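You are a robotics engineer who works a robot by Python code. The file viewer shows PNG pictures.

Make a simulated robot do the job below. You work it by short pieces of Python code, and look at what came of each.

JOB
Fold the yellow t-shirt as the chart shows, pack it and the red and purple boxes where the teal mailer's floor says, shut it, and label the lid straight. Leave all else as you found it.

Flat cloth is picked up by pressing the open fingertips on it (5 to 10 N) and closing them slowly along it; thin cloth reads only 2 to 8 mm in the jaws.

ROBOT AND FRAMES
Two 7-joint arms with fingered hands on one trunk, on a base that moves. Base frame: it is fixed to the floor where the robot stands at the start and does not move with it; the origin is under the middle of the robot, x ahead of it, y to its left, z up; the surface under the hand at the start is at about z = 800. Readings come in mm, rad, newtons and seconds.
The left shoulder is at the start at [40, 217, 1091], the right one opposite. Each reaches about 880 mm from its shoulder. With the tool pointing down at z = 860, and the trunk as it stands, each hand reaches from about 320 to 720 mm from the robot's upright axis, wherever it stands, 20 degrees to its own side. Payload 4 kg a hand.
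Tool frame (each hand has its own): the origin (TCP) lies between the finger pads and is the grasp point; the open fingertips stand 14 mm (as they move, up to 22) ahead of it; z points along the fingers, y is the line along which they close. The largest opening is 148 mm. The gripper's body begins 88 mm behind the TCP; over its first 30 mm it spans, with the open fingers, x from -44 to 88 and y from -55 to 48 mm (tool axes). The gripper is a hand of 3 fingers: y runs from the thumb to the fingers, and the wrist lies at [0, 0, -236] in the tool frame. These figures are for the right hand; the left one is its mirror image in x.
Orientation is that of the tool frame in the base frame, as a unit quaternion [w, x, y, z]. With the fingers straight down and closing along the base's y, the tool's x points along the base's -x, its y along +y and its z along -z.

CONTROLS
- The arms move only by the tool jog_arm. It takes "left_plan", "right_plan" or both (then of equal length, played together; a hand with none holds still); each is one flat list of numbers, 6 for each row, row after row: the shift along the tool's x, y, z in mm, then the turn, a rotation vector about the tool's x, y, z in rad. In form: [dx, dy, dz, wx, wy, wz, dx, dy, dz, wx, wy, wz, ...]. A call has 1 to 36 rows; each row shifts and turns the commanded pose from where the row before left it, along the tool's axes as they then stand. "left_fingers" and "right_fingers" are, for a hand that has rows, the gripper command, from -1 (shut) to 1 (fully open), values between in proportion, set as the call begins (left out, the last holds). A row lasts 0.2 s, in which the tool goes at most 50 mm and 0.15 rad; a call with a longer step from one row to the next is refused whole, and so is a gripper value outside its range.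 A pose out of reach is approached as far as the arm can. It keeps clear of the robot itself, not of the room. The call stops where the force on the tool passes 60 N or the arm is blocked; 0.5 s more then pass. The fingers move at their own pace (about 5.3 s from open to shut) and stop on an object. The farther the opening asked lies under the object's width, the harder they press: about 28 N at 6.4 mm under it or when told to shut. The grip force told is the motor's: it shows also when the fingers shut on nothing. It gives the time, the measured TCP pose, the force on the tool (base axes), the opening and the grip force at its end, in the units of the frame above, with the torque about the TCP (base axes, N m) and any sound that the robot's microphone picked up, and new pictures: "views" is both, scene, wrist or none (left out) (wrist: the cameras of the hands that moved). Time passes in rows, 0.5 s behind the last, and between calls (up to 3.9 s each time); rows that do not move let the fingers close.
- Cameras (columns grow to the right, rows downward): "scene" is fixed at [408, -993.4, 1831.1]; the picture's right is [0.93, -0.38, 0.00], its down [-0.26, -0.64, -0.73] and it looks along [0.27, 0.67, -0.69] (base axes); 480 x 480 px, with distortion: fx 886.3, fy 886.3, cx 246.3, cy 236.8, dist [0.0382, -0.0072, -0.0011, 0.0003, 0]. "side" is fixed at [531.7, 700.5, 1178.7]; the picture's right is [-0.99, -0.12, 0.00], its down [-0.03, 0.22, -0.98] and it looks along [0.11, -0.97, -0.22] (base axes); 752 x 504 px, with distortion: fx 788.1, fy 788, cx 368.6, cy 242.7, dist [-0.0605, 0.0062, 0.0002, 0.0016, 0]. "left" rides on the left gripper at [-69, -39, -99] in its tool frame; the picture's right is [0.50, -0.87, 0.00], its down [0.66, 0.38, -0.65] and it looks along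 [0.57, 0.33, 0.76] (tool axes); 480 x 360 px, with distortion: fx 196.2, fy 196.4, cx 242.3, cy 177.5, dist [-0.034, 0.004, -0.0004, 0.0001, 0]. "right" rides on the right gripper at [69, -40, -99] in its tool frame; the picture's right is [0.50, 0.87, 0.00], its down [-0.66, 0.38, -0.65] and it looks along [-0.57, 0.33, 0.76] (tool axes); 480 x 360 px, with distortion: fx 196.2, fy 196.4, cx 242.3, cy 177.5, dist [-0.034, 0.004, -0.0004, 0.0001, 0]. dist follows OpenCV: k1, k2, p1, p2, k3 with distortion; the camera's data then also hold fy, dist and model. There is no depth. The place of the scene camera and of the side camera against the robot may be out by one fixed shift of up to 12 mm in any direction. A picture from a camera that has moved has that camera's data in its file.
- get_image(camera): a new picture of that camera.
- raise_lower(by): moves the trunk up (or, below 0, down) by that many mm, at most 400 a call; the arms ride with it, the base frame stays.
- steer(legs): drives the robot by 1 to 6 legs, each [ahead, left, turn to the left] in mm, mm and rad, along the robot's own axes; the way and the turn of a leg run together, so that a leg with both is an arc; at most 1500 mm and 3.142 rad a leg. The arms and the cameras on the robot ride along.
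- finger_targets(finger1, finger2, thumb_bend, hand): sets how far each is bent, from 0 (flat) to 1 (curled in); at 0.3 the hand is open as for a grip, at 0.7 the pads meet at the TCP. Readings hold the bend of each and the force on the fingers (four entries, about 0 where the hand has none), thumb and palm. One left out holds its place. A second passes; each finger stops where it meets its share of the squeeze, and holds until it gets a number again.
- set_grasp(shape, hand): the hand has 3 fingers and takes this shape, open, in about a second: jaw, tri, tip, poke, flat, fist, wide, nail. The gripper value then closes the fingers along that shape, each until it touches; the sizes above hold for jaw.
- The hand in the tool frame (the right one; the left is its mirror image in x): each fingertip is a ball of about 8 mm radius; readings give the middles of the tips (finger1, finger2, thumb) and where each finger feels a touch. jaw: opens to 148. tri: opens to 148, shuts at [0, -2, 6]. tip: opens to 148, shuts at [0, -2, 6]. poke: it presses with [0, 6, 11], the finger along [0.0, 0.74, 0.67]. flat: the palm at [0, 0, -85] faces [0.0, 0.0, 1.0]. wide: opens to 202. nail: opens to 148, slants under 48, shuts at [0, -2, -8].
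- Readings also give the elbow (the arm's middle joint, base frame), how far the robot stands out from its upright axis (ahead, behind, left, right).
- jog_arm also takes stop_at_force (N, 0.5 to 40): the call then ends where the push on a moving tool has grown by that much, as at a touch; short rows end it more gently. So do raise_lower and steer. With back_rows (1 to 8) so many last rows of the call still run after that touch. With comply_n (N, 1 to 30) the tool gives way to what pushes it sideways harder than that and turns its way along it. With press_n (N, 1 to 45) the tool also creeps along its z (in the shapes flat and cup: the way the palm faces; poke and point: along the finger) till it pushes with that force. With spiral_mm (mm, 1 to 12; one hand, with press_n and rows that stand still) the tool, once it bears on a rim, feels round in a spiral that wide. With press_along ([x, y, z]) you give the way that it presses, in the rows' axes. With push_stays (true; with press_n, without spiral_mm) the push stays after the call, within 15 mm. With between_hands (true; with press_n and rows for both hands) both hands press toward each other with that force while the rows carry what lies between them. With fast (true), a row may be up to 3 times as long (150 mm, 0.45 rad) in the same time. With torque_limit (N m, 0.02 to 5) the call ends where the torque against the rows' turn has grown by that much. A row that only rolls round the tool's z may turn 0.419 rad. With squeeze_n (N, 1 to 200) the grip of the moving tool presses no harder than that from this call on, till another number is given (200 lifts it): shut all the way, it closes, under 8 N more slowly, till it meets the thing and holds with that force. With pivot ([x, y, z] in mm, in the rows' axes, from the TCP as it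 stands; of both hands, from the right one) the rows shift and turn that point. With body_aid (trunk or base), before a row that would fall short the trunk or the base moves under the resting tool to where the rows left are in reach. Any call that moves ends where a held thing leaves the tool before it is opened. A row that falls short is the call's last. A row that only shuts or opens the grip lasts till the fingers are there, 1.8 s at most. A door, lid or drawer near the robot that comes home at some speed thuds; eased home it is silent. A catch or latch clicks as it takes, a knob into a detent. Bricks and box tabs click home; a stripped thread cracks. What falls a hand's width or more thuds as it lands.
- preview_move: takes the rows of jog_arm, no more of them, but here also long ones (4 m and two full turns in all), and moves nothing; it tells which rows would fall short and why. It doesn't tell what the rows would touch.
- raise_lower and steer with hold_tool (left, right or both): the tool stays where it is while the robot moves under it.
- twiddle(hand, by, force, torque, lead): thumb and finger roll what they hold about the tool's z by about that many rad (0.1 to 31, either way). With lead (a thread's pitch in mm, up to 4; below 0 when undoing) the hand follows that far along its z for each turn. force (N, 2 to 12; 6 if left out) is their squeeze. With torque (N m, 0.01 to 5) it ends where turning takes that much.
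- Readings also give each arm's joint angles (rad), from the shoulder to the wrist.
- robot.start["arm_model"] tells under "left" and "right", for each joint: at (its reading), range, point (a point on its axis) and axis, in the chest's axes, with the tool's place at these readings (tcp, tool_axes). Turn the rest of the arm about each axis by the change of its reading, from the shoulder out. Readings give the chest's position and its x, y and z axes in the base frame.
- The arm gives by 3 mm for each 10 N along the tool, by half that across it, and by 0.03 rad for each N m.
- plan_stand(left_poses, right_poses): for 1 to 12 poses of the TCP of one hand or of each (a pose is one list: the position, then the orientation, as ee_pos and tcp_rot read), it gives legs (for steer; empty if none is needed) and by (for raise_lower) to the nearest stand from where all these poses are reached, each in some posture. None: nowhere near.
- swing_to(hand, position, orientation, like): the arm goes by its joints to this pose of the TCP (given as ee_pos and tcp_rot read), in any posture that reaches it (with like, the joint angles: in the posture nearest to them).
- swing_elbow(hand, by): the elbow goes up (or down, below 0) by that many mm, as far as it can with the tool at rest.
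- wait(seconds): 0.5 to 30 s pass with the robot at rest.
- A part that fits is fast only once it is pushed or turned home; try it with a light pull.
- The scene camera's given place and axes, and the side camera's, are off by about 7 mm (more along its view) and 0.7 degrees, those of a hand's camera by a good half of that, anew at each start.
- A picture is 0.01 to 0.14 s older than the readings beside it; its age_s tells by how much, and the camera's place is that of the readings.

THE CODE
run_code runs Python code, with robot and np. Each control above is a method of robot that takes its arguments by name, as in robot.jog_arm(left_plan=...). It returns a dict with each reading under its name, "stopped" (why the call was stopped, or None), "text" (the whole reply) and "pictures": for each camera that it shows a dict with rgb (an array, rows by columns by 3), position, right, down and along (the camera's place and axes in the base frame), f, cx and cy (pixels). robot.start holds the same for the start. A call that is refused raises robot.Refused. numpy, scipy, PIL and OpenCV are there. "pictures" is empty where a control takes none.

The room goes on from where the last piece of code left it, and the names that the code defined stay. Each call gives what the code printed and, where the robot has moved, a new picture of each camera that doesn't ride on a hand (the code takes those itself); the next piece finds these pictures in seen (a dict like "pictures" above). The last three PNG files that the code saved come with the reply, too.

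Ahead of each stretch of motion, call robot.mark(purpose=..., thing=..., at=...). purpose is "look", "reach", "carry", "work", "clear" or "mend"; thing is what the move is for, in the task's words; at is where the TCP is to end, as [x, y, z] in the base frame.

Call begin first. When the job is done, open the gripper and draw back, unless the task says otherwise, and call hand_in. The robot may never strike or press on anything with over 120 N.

Request:
begin()

```text
The code runs in /workdir/runs/start0.
time_s: 0.0
left_ee_pos: [548.9, 123.2, 930.6]
left_tcp_rot: [0.0, -0.001, 1.0, 0.001]
left_contact_force: [0.0, 0.0, 0.0]
left_ft_torque: [0.0, 0.0, 0.0]
left_grip_width: 147.8
left_grip_force: 0.1
left_shape: jaw
left_bend: [0.3, 0.3, 0.3]
left_finger forces: [0.0, 0.0, 0.1, 0.0, 0.0, 0.0]
left_fingertips: [[-71.2, 40.6, 5.4], [70.7, 41.6, 6.1], [0.5, -82.1, 5.8]]
left_joint angles: [1.758, 0.447, -1.625, 1.484, -2.054, 1.965, -1.178]
left_elbow: [377.0, 347.0, 1153.0]
right_ee_pos: [333.7, -305.8, 925.2]
right_tcp_rot: [-0.001, 0.0, 1.0, 0.0]
right_contact_force: [0.0, 0.0, 0.0]
right_ft_torque: [0.0, 0.0, 0.0]
right_grip_width: 147.8
right_grip_force: 0.1
right_shape: jaw
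right_bend: [0.3, 0.3, 0.3]
right_finger forces: [0.0, 0.1, 0.0, 0.0, 0.0, 0.0]
right_fingertips: [[71.7, 40.7, 5.3], [-71.4, 40.7, 6.2], [-0.4, -82.4, 5.6]]
right_joint angles: [1.487, 1.18, -1.171, 2.361, -2.199, 2.292, 1.937]
right_elbow: [205.0, -544.0, 1089.0]
trunk travel left (down, up): [-261.0, 244.0]
robot x, y, heading: [-1.6, 2.8, -0.0]
stands out: [640.0, 280.0, 410.0, 610.0]
chest position: [4.7, -1.1, 1090.6]
chest axes: [[1.0, 0.0, -0.0043], [0.0, 1.0, 0.001], [0.0043, -0.001, 1.0]]
at 0 s; pictures: scene, side
```

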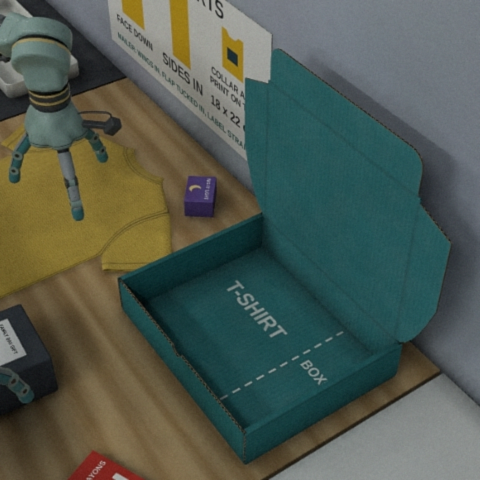

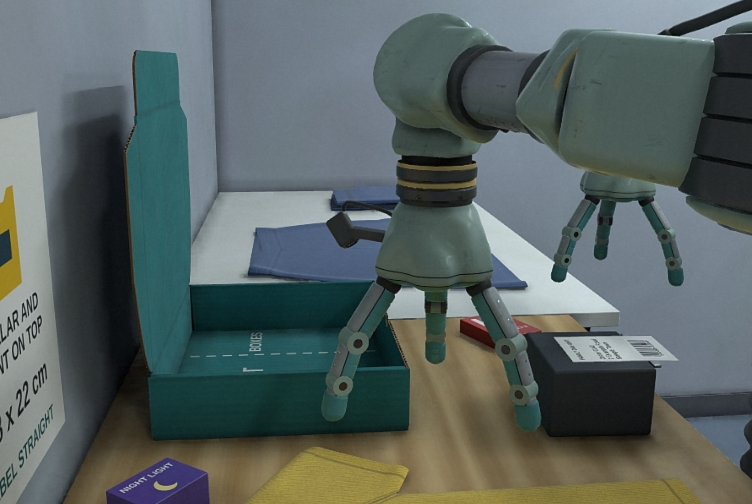

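```python
from PIL import Image
import cv2, json
print(robot.start.keys())
P={}
for c in ['scene','side','left','right']:
    r=robot.get_image(camera=c)
    P[c]=r['pictures'][c]
    print(c,{k:v for k,v in P[c].items() if k!='rgb'})
def save(p,name,s=2):
    im=Image.fromarray(p['rgb'] if isinstance(p,dict) else p)
    im=im.resize((int(im.width*s),int(im.height*s)),Image.LANCZOS); im.save(name)
save(P['left'],'l.png',2.5);save(P['right'],'r.png',2.5);save(P['scene'],'s.png',2.5)
print(robot.start['arm_model'])
```

```text
dict_keys(['stopped', 'text', 'time_s', 'left_ee_pos', 'left_tcp_rot', 'left_contact_force', 'left_ft_torque', 'left_grip_width', 'left_grip_force', 'left_shape', 'left_bend', 'left_finger forces', 'left_fingertips', 'left_joint angles', 'left_elbow', 'right_ee_pos', 'right_tcp_rot', 'right_contact_force', 'right_ft_torque', 'right_grip_width', 'right_grip_force', 'right_shape', 'right_bend', 'right_finger forces', 'right_fingertips', 'right_joint angles', 'right_elbow', 'trunk travel left (down, up)', 'robot x, y, heading', 'stands out', 'chest position', 'chest axes', 'pictures', 'arm_model'])
scene {'position': array([ 408. , -993.4, 1831.1]), 'right': array([ 0.9269, -0.3753,  0.    ]), 'down': array([-0.2574, -0.6358, -0.7276]), 'along': array([ 0.2731,  0.6744, -0.686 ]), 'f': 886.3, 'cx': 246.3, 'cy': 236.8, 'fy': 886.3, 'dist': array([ 0.0382, -0.0072, -0.0011,  0.0003,  0.    ]), 'model': 'radial', 'age_s': 0.027}
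side {'position': array([ 531.7,  700.5, 1178.7]), 'right': array([-0.9933, -0.1159,  0.    ]), 'down': array([-0.0253,  0.2166, -0.9759]), 'along': array([ 0.1132, -0.9693, -0.2181]), 'f': 788.1, 'cx': 368.6, 'cy': 242.7, 'fy': 788.0, 'dist': array([-0.0605,  0.0062,  0.0002,  0.0016,  0.    ]), 'model': 'radial', 'age_s': 0.022}
left {'position': array([ 617.3,   84.1, 1030. ]), 'right': array([-0.4993, -0.8665, -0.0017]), 'down': array([-0.6556,  0.3765,  0.6546]), 'along': array([-0.5665,  0.3279, -0.756 ]), 'f': 196.2, 'cx': 242.3, 'cy': 177.5, 'fy': 196.4, 'dist': array([-0.034 ,  0.004 , -0.0004,  0.0001,  0.    ]), 'model': 'radial', 'age_s': 0.043}
right {'position': array([ 265.6, -344.9, 1024.2]), 'right': array([-0.499 ,  0.8666,  0.0023]), 'down': array([0.6569, 0.3765, 0.6533]), 'along': array([ 0.5653,  0.3276, -0.7571]), 'f': 196.2, 'cx': 242.3, 'cy': 177.5, 'fy': 196.4, 'dist': array([-0.034 ,  0.004 , -0.0004,  0.0001,  0.    ]), 'model': 'radial', 'age_s': 0.031}
{'left': {'at': [1.75685, 0.44715, -1.62543, 1.48266, -2.05373, 1.96594, -1.1788], 'range': [[-1.15192, 2.96706], [-0.40143, 2.56563], [-2.56563, 2.56563], [0.03491, 2.51327], [-2.86234, 2.86234], [-2.86234, 2.86234], [-3.00197, 3.00197]], 'point': [[35.3, 147.5, 0.8], [35.3, 217.7, 0.8], [132.4, 265.1, 19.4], [371.8, 348.6, 63.7], [442.5, 287.6, 72.7], [538.9, 125.4, 80.9], [539.4, 125.3, 25.9]], 'axis': [[0.0, -1.0, 0.001], [-0.1891, 0.001, 0.982], [-0.8854, -0.4326, -0.1701], [0.1657, 0.0482, -0.985], [-0.5105, 0.8588, -0.0438], [0.3252, 0.8014, 0.5021], [-0.0086, 0.0011, 1.0]], 'slides': [False, False, False, False, False, False, False], 'tcp': [541.0, 125.1, -154.7], 'tool_axes': [[-1.0, -0.0017, -0.0086], [-0.0017, 1.0, -0.0012], [0.0086, -0.0011, -1.0]]}, 'right': {'at': [1.4865, 1.18072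, -1.17077, 2.36195, -2.19842, 2.29127, 1.93679], 'range': [[-1.15192, 2.96706], [-0.40143, 2.56563], [-2.56563, 2.56563], [0.03491, 2.51327], [-2.86234, 2.86234], [-2.86234, 2.86234], [-3.00197, 3.00197]], 'point': [[35.3, -145.3, 1.1], [35.3, -215.4, 1.2], [76.9, -316.8, -2.0], [200.2, -542.7, 0.0], [258.1, -474.4, 28.1], [324.1, -303.6, 74.5], [324.5, -303.7, 19.5]], 'axis': [[0.0, -1.0, 0.001], [-0.08, -0.001, -0.9968], [0.379, -0.9249, -0.0295], [-0.2854, -0.1471, 0.947], [0.3492, 0.9042, 0.2457], [-0.3058, 0.8081, -0.5035], [0.0071, -0.0014, -1.0]], 'slides': [False, False, False, False, False, False, False], 'tcp': [325.7, -303.9, -161.2], 'tool_axes': [[-1.0, 0.0006, -0.0071], [0.0006, 1.0, -0.0014], [0.0071, -0.0014, -1.0]]}}
at 0 s; pictures: l.png, r.png, s.png
```

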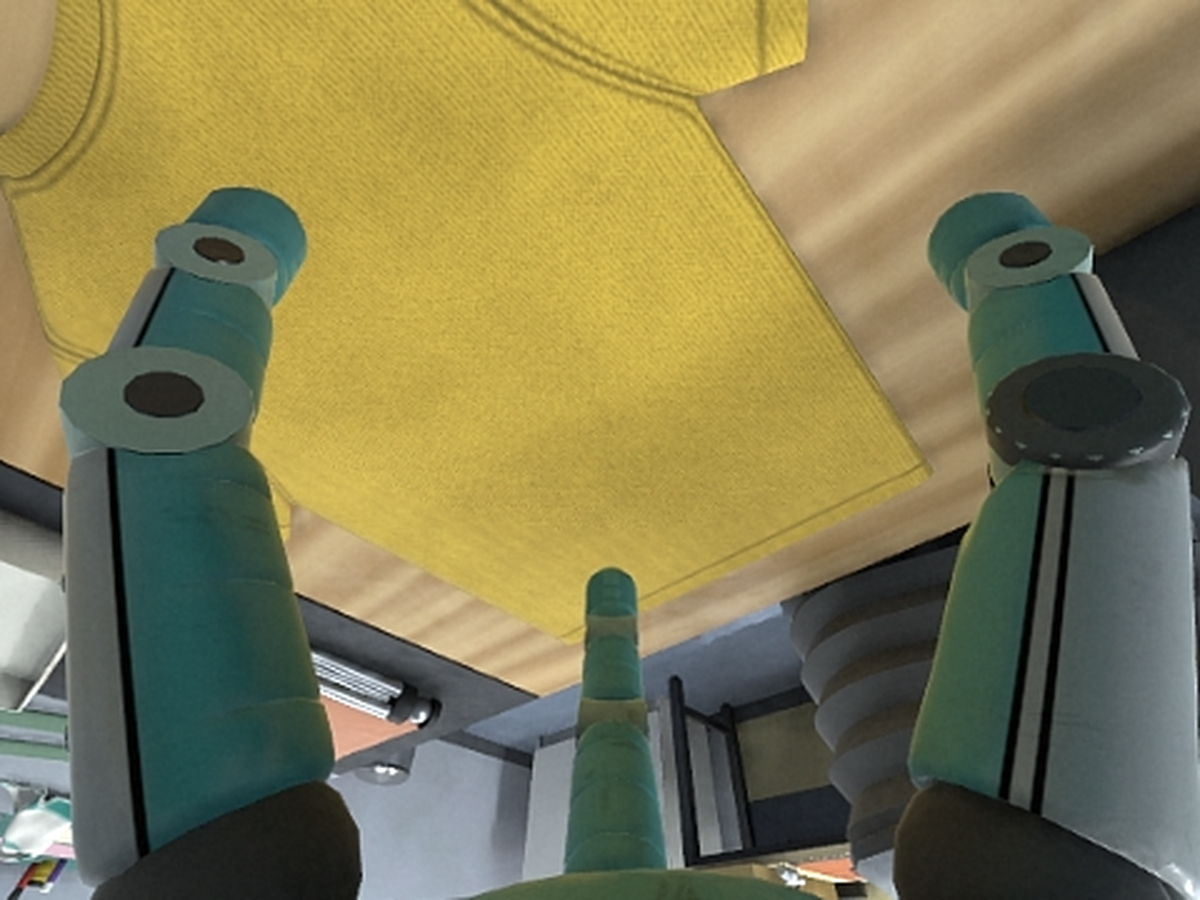

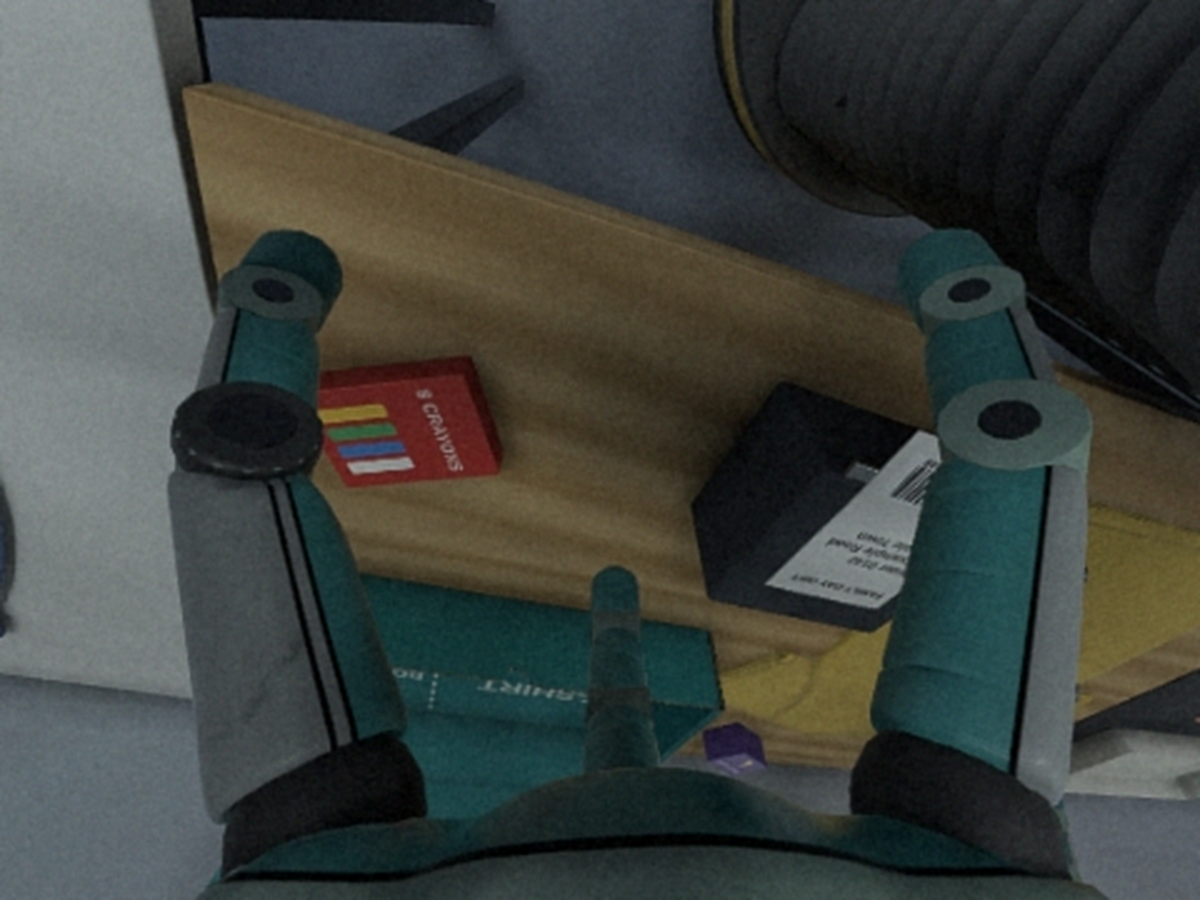

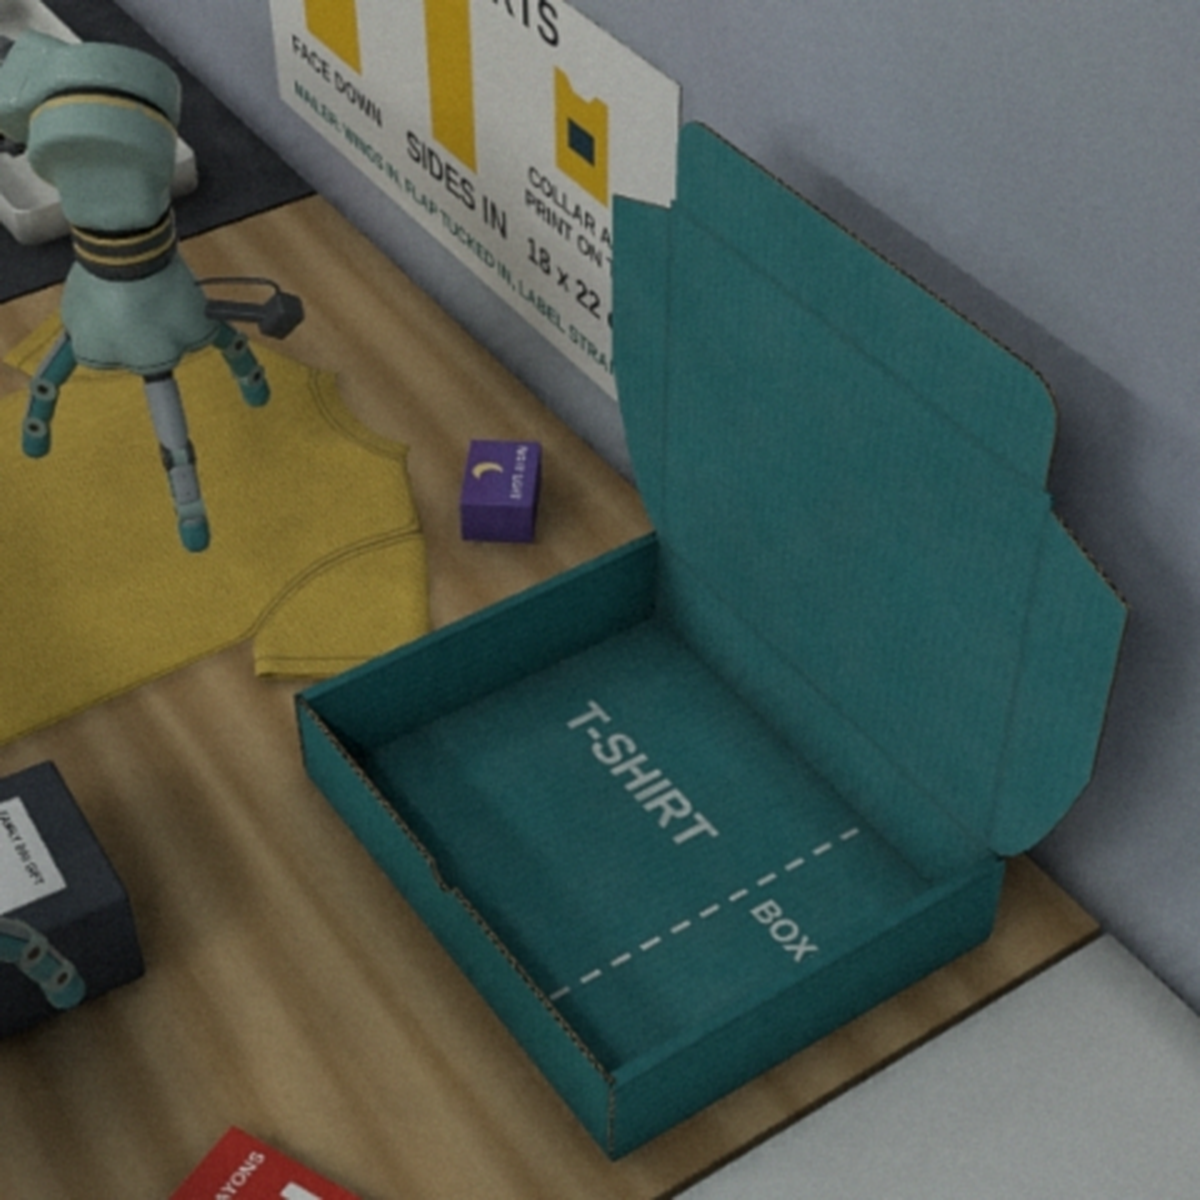

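```python
from scipy.spatial.transform import Rotation as Rot
def Kof(p): return np.array([[p['f'],0,p['cx']],[0,p.get('fy',p['f']),p['cy']],[0,0,1.]])
def Rof(p): return np.array([p['right'],p['down'],p['along']],float)
def ray(p,u,v):
    n=cv2.undistortPoints(np.array([[[u,v]]],float),Kof(p),np.array(p['dist'],float))[0,0]
    d=Rof(p).T@np.array([n[0],n[1],1.]); return d/np.linalg.norm(d)
def bp(p,u,v,z=800):
    d=ray(p,u,v); o=np.array(p['position']); return o+d*(z-o[2])/d[2]
def bpx(p,u,v,x,ax=0):
    d=ray(p,u,v); o=np.array(p['position']); return o+d*(x-o[ax])/d[ax]
def proj(p,X):
    X=np.atleast_2d(np.array(X,float)); c=(X-np.array(p['position']))@Rof(p).T
    x=c[:,0]/c[:,2];y=c[:,1]/c[:,2];k1,k2,p1,p2,k3=p['dist'];r2=x*x+y*y
    f=1+k1*r2+k2*r2*r2+k3*r2**3
    xd=x*f+2*p1*x*y+p2*(r2+2*x*x); yd=y*f+p1*(r2+2*y*y)+2*p2*x*y
    uv=np.stack([p['f']*xd+p['cx'],p.get('fy',p['f'])*yd+p['cy']],1)
    uv[(c[:,2]<=0)|(r2>4)]=-1e4
    return uv
def tri(obs):
    A=np.zeros((3,3));b=np.zeros(3)
    for p,u,v in obs:
        d=ray(p,u,v);M=np.eye(3)-np.outer(d,d);A+=M;b+=M@np.array(p['position'])
    X=np.linalg.solve(A,b)
    return X,[float(np.linalg.norm(np.cross(X-np.array(p['position']),ray(p,u,v)))) for p,u,v in obs]
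def top(p,x0,x1,y0,y1,z=800,s=1.5,grid=50,gain=1.0):
    # up = +x, left = +y
    H=int((x1-x0)*s);W=int((y1-y0)*s)
    yy,xx=np.meshgrid(y1-np.arange(W)/s,x1-np.arange(H)/s)
    uv=proj(p,np.stack([xx.ravel(),yy.ravel(),np.full(xx.size,z)],1)).astype(np.float32)
    im=cv2.remap(p['rgb'],uv[:,0].reshape(H,W),uv[:,1].reshape(H,W),cv2.INTER_CUBIC)
    im=np.clip(im.astype(float)*gain,0,255).astype(np.uint8)
    if grid:
        ov=im.copy()
        for x in range(int(np.ceil(x0/grid))*grid,int(x1)+1,grid):
            r=int(round((x1-x)*s));cv2.line(ov,(0,r),(W,r),(255,255,255),1)
        for y in range(int(np.ceil(y0/grid))*grid,int(y1)+1,grid):
            c=int(round((y1-y)*s));cv2.line(ov,(c,0),(c,H),(255,255,255),1)
        im=cv2.addWeighted(ov,0.3,im,0.7,0)
        for x in range(int(np.ceil(x0/grid))*grid,int(x1)+1,grid):
            r=int(round((x1-x)*s));cv2.putText(im,str(x),(2,r-2),cv2.FONT_HERSHEY_SIMPLEX,0.4,(255,255,255),1)
        for y in range(int(np.ceil(y0/grid))*grid,int(y1)+1,grid):
            c=int(round((y1-y)*s));cv2.putText(im,str(y),(c+2,12),cv2.FONT_HERSHEY_SIMPLEX,0.4,(255,255,255),1)
    return im
def sv(im,name): Image.fromarray(im).save(name)
sv(top(P['scene'],200,950,-500,550,s=1.2,gain=1.3),'a.png')
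sv(top(P['left'],200,950,-500,550,s=1.2),'b.png')
save(P['side'],'c.png',2)
```

```text
at 0 s; pictures: a.png, b.png, c.png
```

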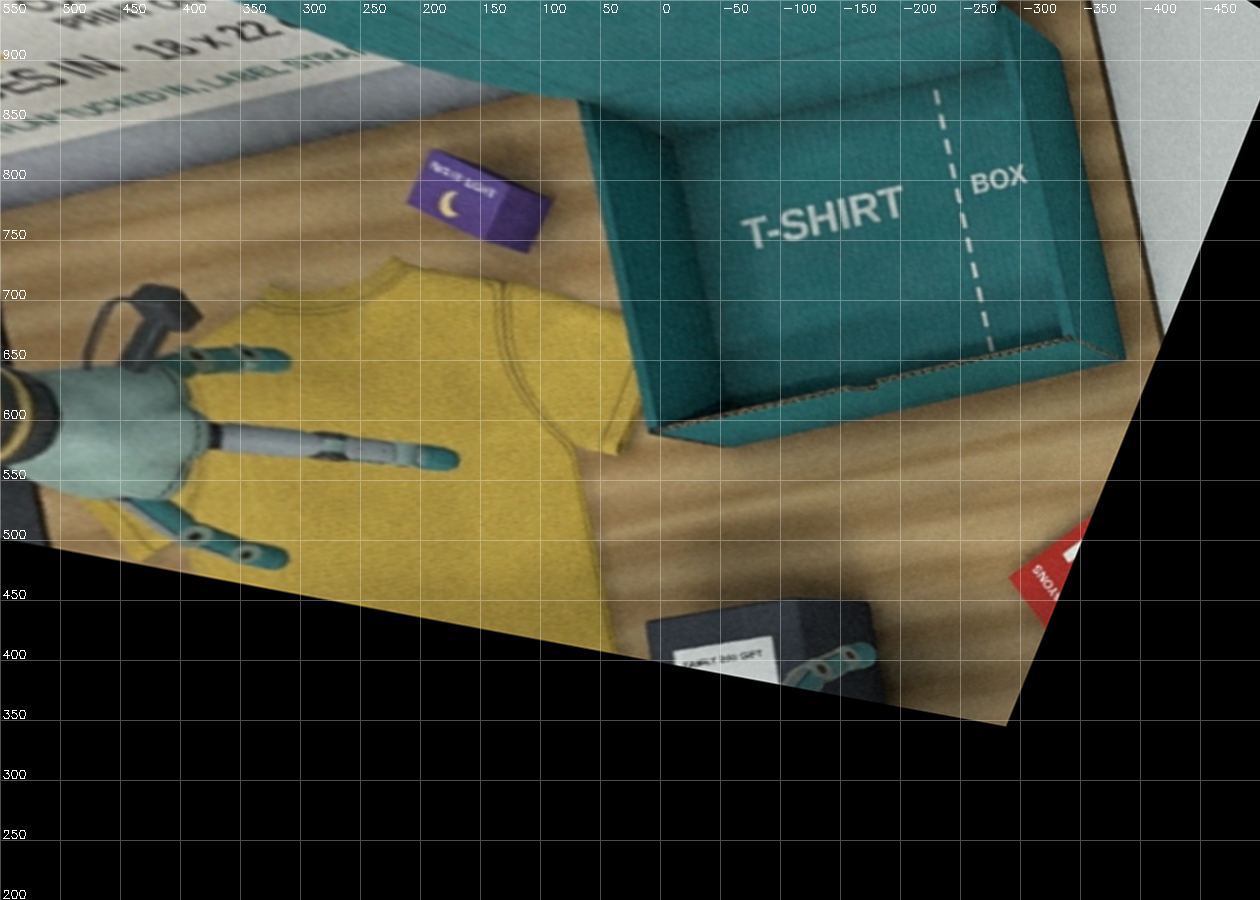

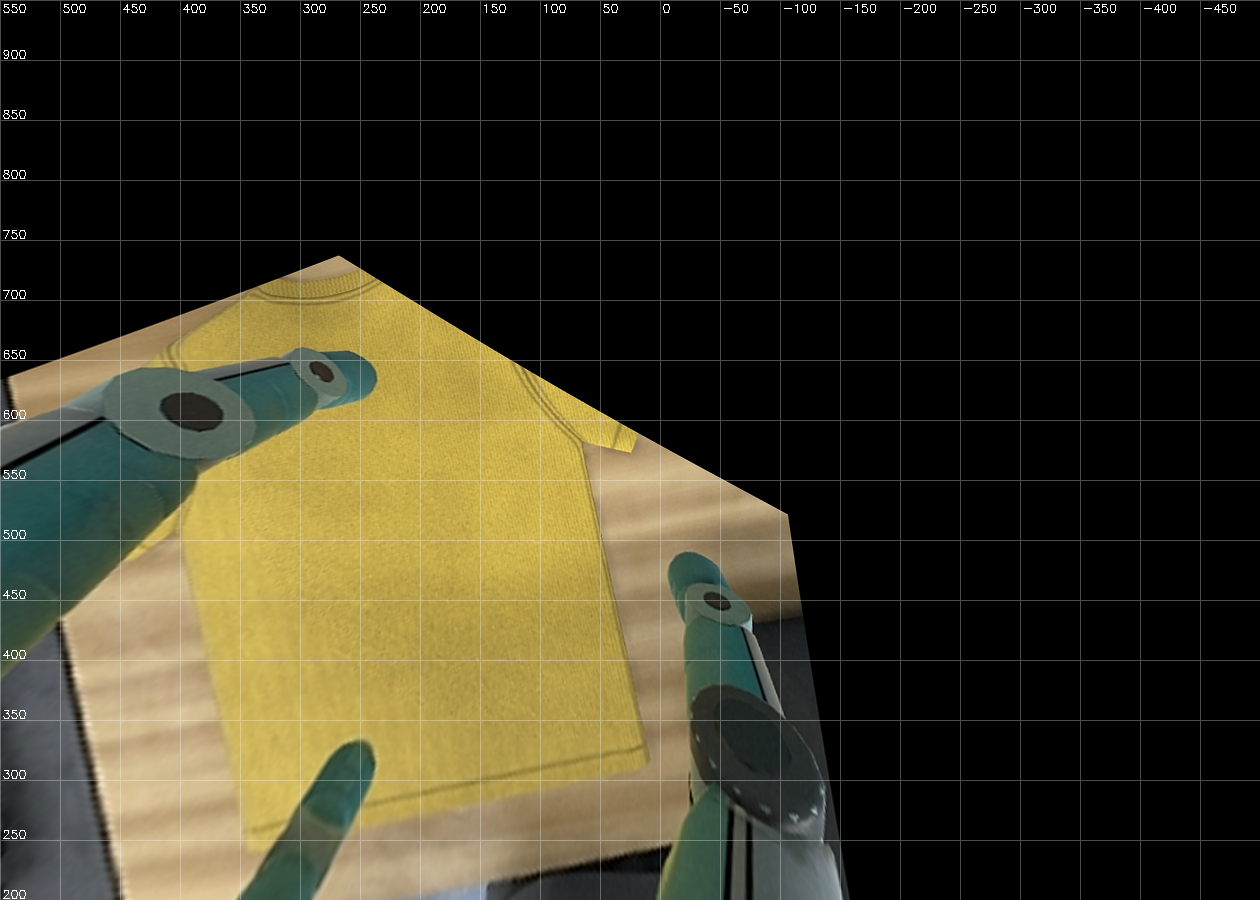

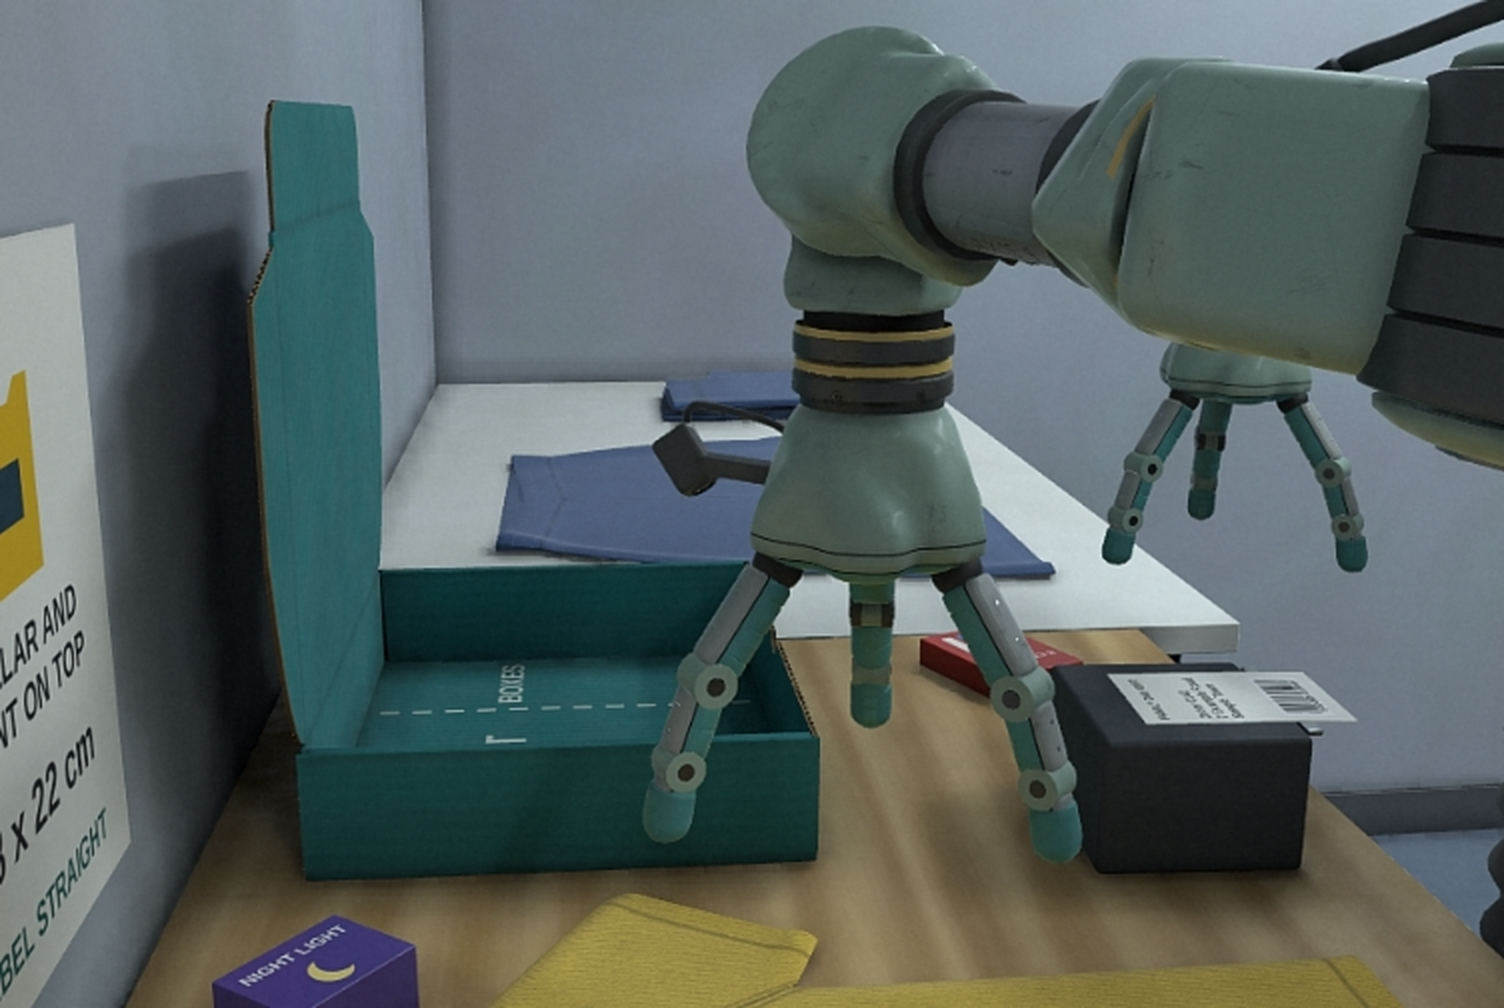

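```python
sv(top(P['right'],150,950,-550,300,s=1.4,gain=1.6),'a.png')
S,D,L,Rr=P['scene'],P['side'],P['left'],P['right']
def s25(p,u,v,s=2.5): return (p,(u+.5)/s-.5,(v+.5)/s-.5)
pts={'front-left top':[s25(S,298,697),s25(D,818,737,2)],
'front-left bot':[s25(S,305,775),s25(D,817,860,2)],
'back-left top':[s25(S,657,535),s25(D,299,752,2)],
'front-right top':[s25(S,612,1078),s25(D,772,630,2)],
'back-right top':[s25(S,1002,858),s25(D,381,570,2)],
'flap left top':[s25(S,690,122),s25(D,270,101,2)],
'wing left tip':[s25(S,614,195),s25(D,250,300,2)],
'sleeve corner':[s25(S,256,675),s25(D,817,938,2),s25(L,806,58)],
'armpit':[s25(S,254,636),s25(D,797,988,2),s25(L,697,96)],
}
for k,o in pts.items():
    X,e=tri(o);print(k,X.round(1),np.round(e,1))
# wall view
th=np.radians(11.3);U=np.array([np.cos(th),np.sin(th),0]);V=np.array([-np.sin(th),np.cos(th),0])
def plane(p,O,a,b,na,nb,s=2,gain=1):
    W=int(na*s);H=int(nb*s)
    aa,bb=np.meshgrid(np.arange(W)/s,np.arange(H)/s)
    X=np.array(O)+aa.reshape(-1,1)*np.array(a)+bb.reshape(-1,1)*np.array(b)
    uv=proj(p,X).astype(np.float32)
    im=cv2.remap(p['rgb'],uv[:,0].reshape(H,W),uv[:,1].reshape(H,W),cv2.INTER_CUBIC)
    return np.clip(im*float(gain),0,255).astype(np.uint8)
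O=870*U+480*V+np.array([0,0,1200])
sv(np.vstack([plane(S,O,-V,[0,0,-1],600,400,1.8,1.3),plane(D,O,-V,[0,0,-1],600,400,1.8,1.3)]),'b.png')
```

```text
front-left top [578.6 -65.4 874.2] [0.8 0.8]
front-left bot [577.3 -64.8 805.1] [1.8 1.8]
back-left top [836.  -10.6 874.2] [2.2 2.2]
front-right top [ 645.7 -365.9  838. ] [14.4 14.4]
back-right top [ 906.4 -335.3  877.6] [0.8 0.8]
flap left top [ 840.4  -34.5 1193.5] [2.6 2.6]
wing left tip [ 824.9   37.3 1106.8] [2. 2.]
sleeve corner [572.6  26.3 809.3] [2.8 0.6 2.5]
armpit [580.3  65.1 805.5] [1.8 1.1 2.8]
at 0 s; pictures: a.png, b.png
```

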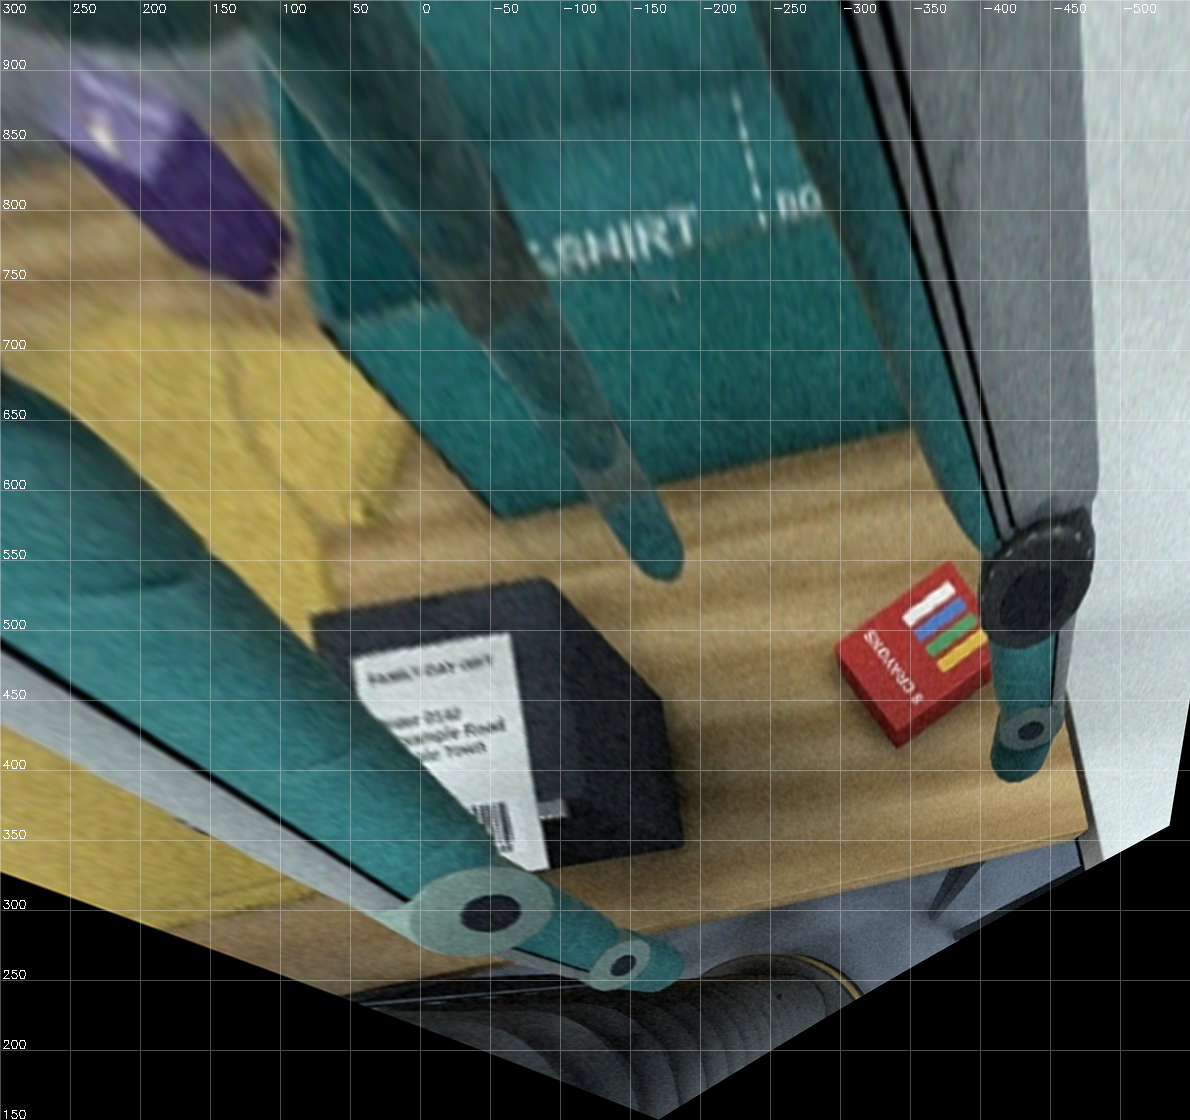

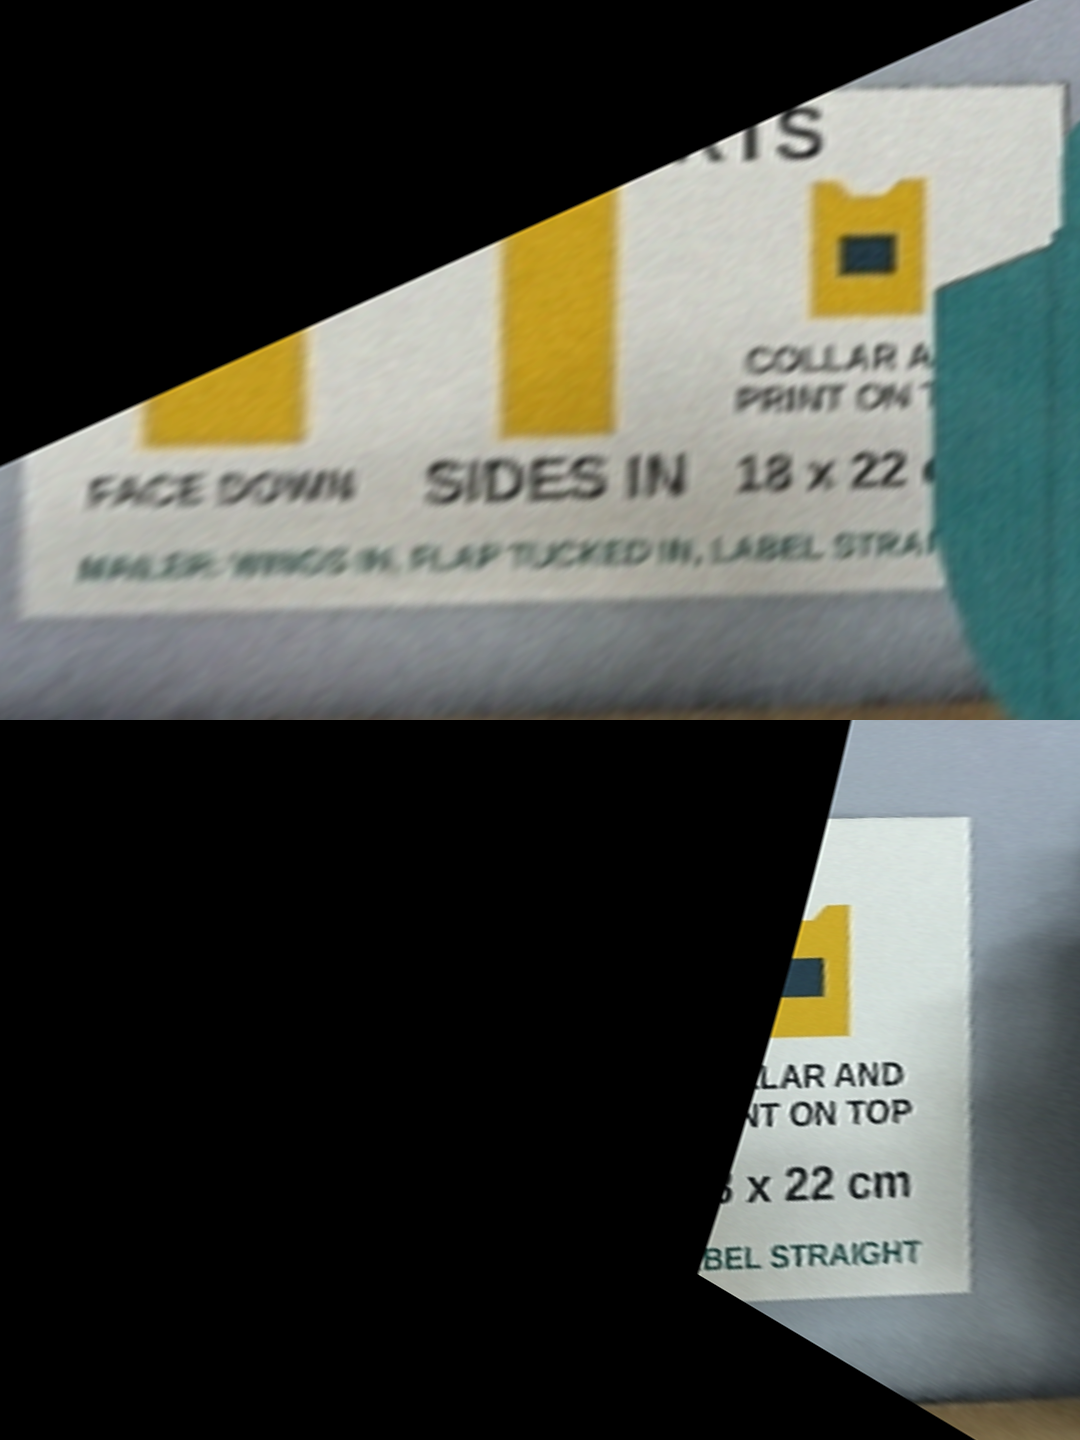

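```python
def avg(c,n=6):
    ps=[robot.get_image(camera=c)['pictures'][c] for i in range(n)]
    p=dict(ps[0]);p['rgb']=np.mean([q['rgb'].astype(float) for q in ps],0).round().astype(np.uint8);return p
S,D,L,Rr=[avg(c) for c in ['scene','side','left','right']]
S0,D0,L0,R0=S,D,L,Rr
th=np.radians(12.0);U=np.array([np.cos(th),np.sin(th),0]);V=np.array([-np.sin(th),np.cos(th),0]);Z=np.array([0,0,1.])
TB=np.array([U,V,Z]).T
def W(u,v=None,z=None):
    if v is None: return np.array(u,float)@TB.T
    return TB@np.array([u,v,z],float)
def T(X): return np.array(X,float)@TB
def tp(p):
    q=dict(p)
    for k in ['position','right','down','along']: q[k]=T(p[k])
    return q
def gam(im,g=0.6): return (255*(im/255.)**g).astype(np.uint8)
sv(gam(np.hstack([top(tp(Rr),-600,900,-1000,600,z=0,s=.5,grid=200),top(tp(L),-600,900,-400,1200,z=0,s=.5,grid=200)])),'a.png')
a=top(tp(L),220,860,-220,440,z=802,s=1.3);b=top(tp(S),220,860,-220,440,z=802,s=1.3,gain=1.3)
sv(np.hstack([a,b]),'b.png')
sv(gam(cv2.resize(L['rgb'][200:360,100:440],None,fx=4,fy=4,interpolation=cv2.INTER_CUBIC)),'c.png')
```

```text
at 0 s; pictures: a.png, b.png, c.png
```

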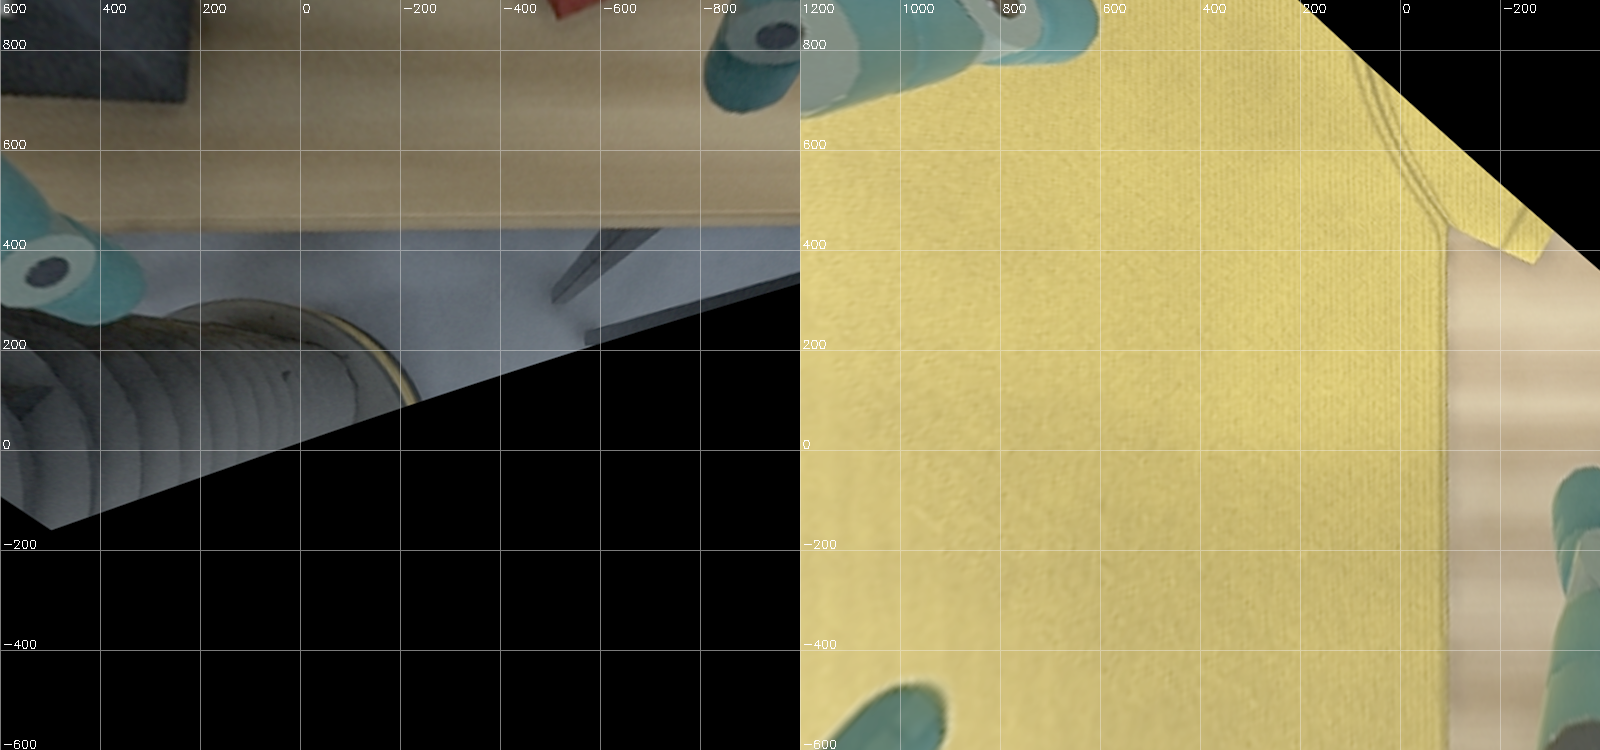

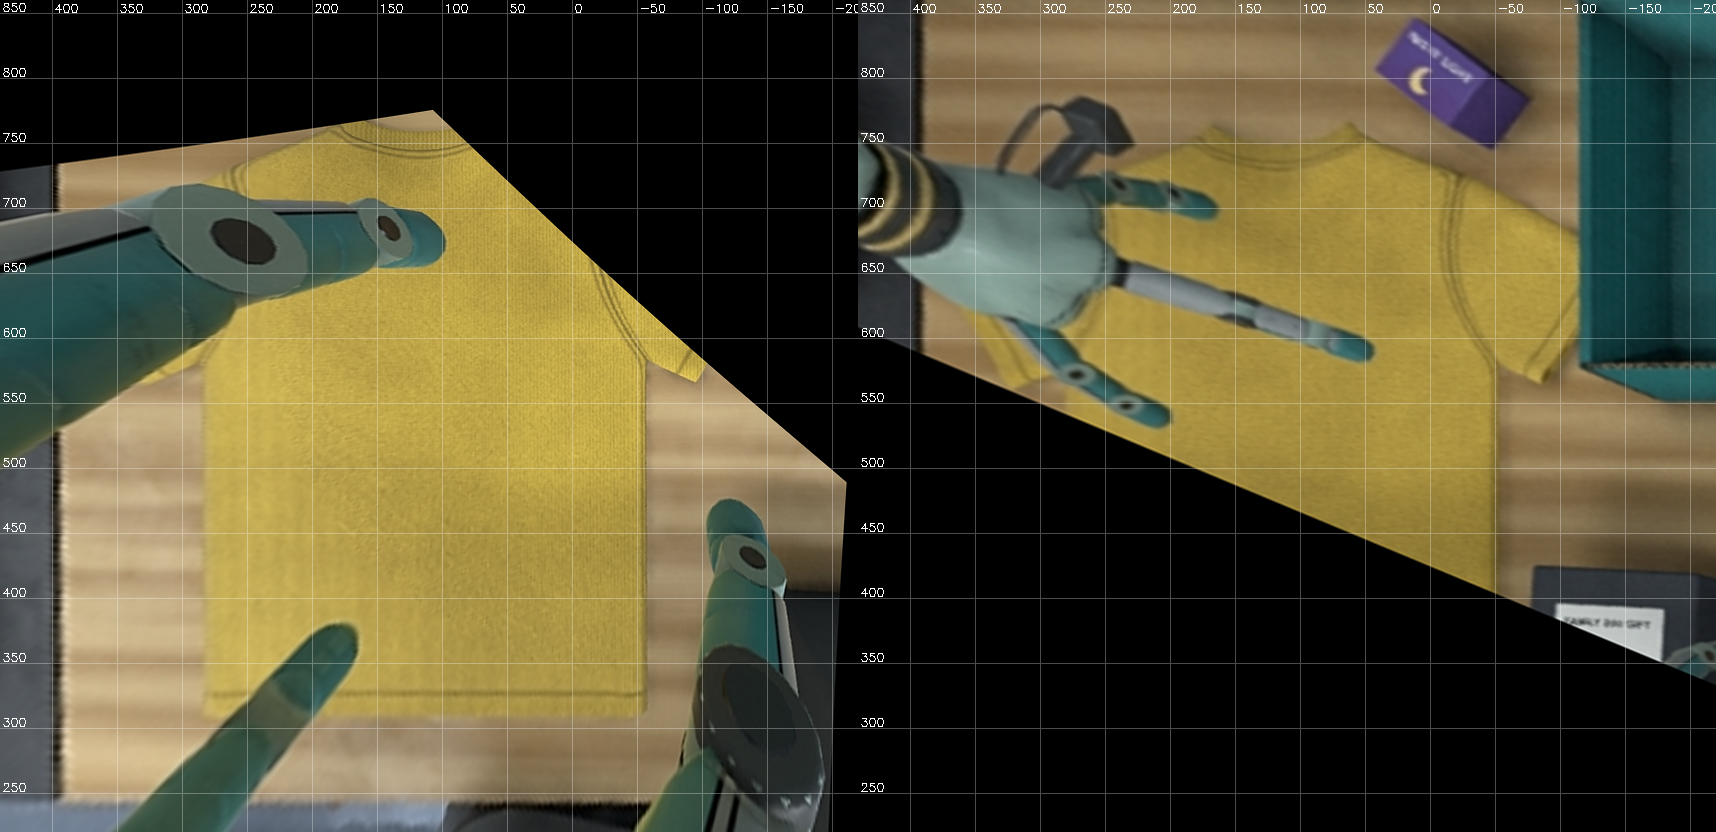

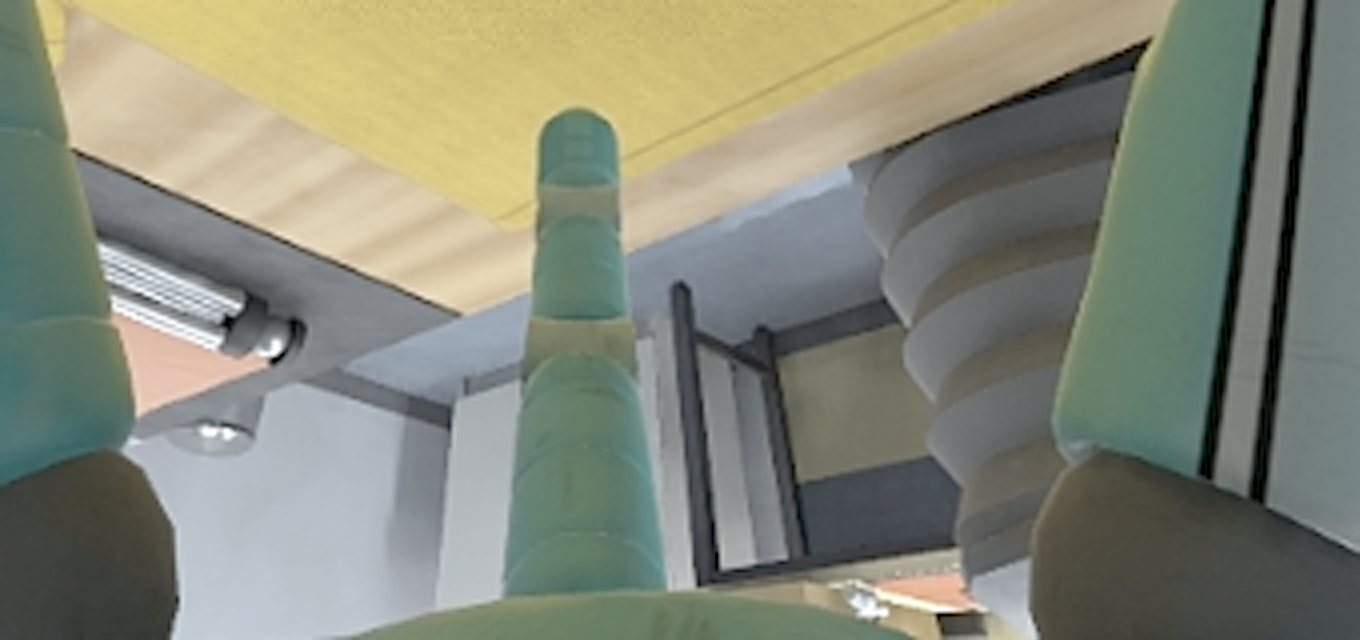

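```python
st=dict(robot.start)
def q2R(q): return Rot.from_quat([q[1],q[2],q[3],q[0]]).as_matrix()
def R2q(R):
    x,y,z,w=Rot.from_matrix(R).as_quat(); return [float(w),float(x),float(y),float(z)]
def cur(h):  # pose in table axes
    return T(st[h+'_ee_pos']), TB.T@q2R(st[h+'_tcp_rot'])
def rv(v): return Rot.from_rotvec(np.array(v,float)).as_matrix()
def ori(yaw,lean=0,leandir=0):
    # tool down; tool y points along angle yaw (deg from +u); wrist leans by lean deg toward direction leandir
    a=np.radians(yaw);y=np.array([np.cos(a),np.sin(a),0]);z=np.array([0,0,-1.]);R=np.array([np.cross(y,z),y,z]).T
    b=np.radians(leandir);ax=np.cross([0,0,1.],[np.cos(b),np.sin(b),0])
    return rv(ax*np.radians(lean))@R
def rows_of(p0,R0,poses):
    out=[];p,R=np.array(p0,float),R0
    for q,Q in poses:
        q=np.array(q,float)
        out+=list(R.T@(q-p))+list(Rot.from_matrix(R.T@Q).as_rotvec());p,R=q,Q
    return [float(x) for x in out]
def gv(mm): return float(np.clip(mm/74.-1,-1,1))
# arm model
AM=robot.start['arm_model']
def fk(h,q,full=False):
    m=AM[h];R=np.eye(3);t=np.zeros(3);pts=[];axs=[]
    for i in range(7):
        p=R@np.array(m['point'][i])+t;a=R@np.array(m['axis'][i]);a=a/np.linalg.norm(a)
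        pts.append(p);axs.append(a)
        Q=rv(a*(q[i]-m['at'][i]));R=Q@R;t=Q@(t-p)+p
    P_=R@np.array(m['tcp'])+t;Rt=R@np.array(m['tool_axes']).T
    return (P_,Rt,np.array(pts),np.array(axs)) if full else (P_,Rt)
for h in ['left','right']:
    p,R=fk(h,st[h+'_joint angles']);C=np.array(st['chest axes']).T
    print(h,C@p+st['chest position'],st[h+'_ee_pos'],cur(h)[0])
def virt(stand,p,R):
    # table pose for a virtual stand (u,v,heading deg,dz) -> table pose for the present stand
    bx,by,bh=st['robot x, y, heading'];b=T([bx,by,0]);hh=bh-th
    Q=rv([0,0,hh-np.radians(stand[2])])
    return Q@(np.array(p,float)-[stand[0],stand[1],stand[3]])+b,Q@R
def prev(Lp=None,Rp=None,stand=None,show=True):
    kw={}
    for h,ps in (('left',Lp),('right',Rp)):
        if ps:
            if stand is not None: ps=[virt(stand,*x) for x in ps]
            kw[h+'_plan']=rows_of(*cur(h),ps)
    r=robot.preview_move(**kw)
    if show: print(r['text'])
    return r
stand=(40,114,0,60)
Lp=[((640,335,900),ori(100)),((640,335,820),ori(100)),((640,205,910),ori(100)),((640,90,830),ori(100,15,-90))]
Rp=[((340,100,950),ori(90)),((340,255,820),ori(90)),((340,205,860),ori(90)),((340,160,830),ori(90,15,-90))]
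r=prev(Lp,Rp,stand);print(r.keys())
```

```text
left [545.14717011 123.77296911 934.34800646] [548.9, 123.2, 930.6] [562.51993835   6.38505732 930.6       ]
right [ 329.99473568 -304.80348454  927.82755824] [333.7, -305.8, 925.2] [ 262.82845931 -368.49766753  925.2       ]
every row is in reach
left fingertips at the last pose, as now bent (base frame): [[660.0, 32.0, 779.0], [520.0, 8.0, 773.0], [612.0, -97.0, 745.0]]
right fingertips at the last pose, as now bent (base frame): [[227.0, 91.0, 776.0], [369.0, 91.0, 776.0], [298.0, -28.0, 744.0]]
dict_keys(['stopped', 'text', 'every row is in reach', 'left fingertips at the last pose, as now bent (base frame)', 'right fingertips at the last pose, as now bent (base frame)', 'pictures'])
at 0 s; pictures: scene, side
```

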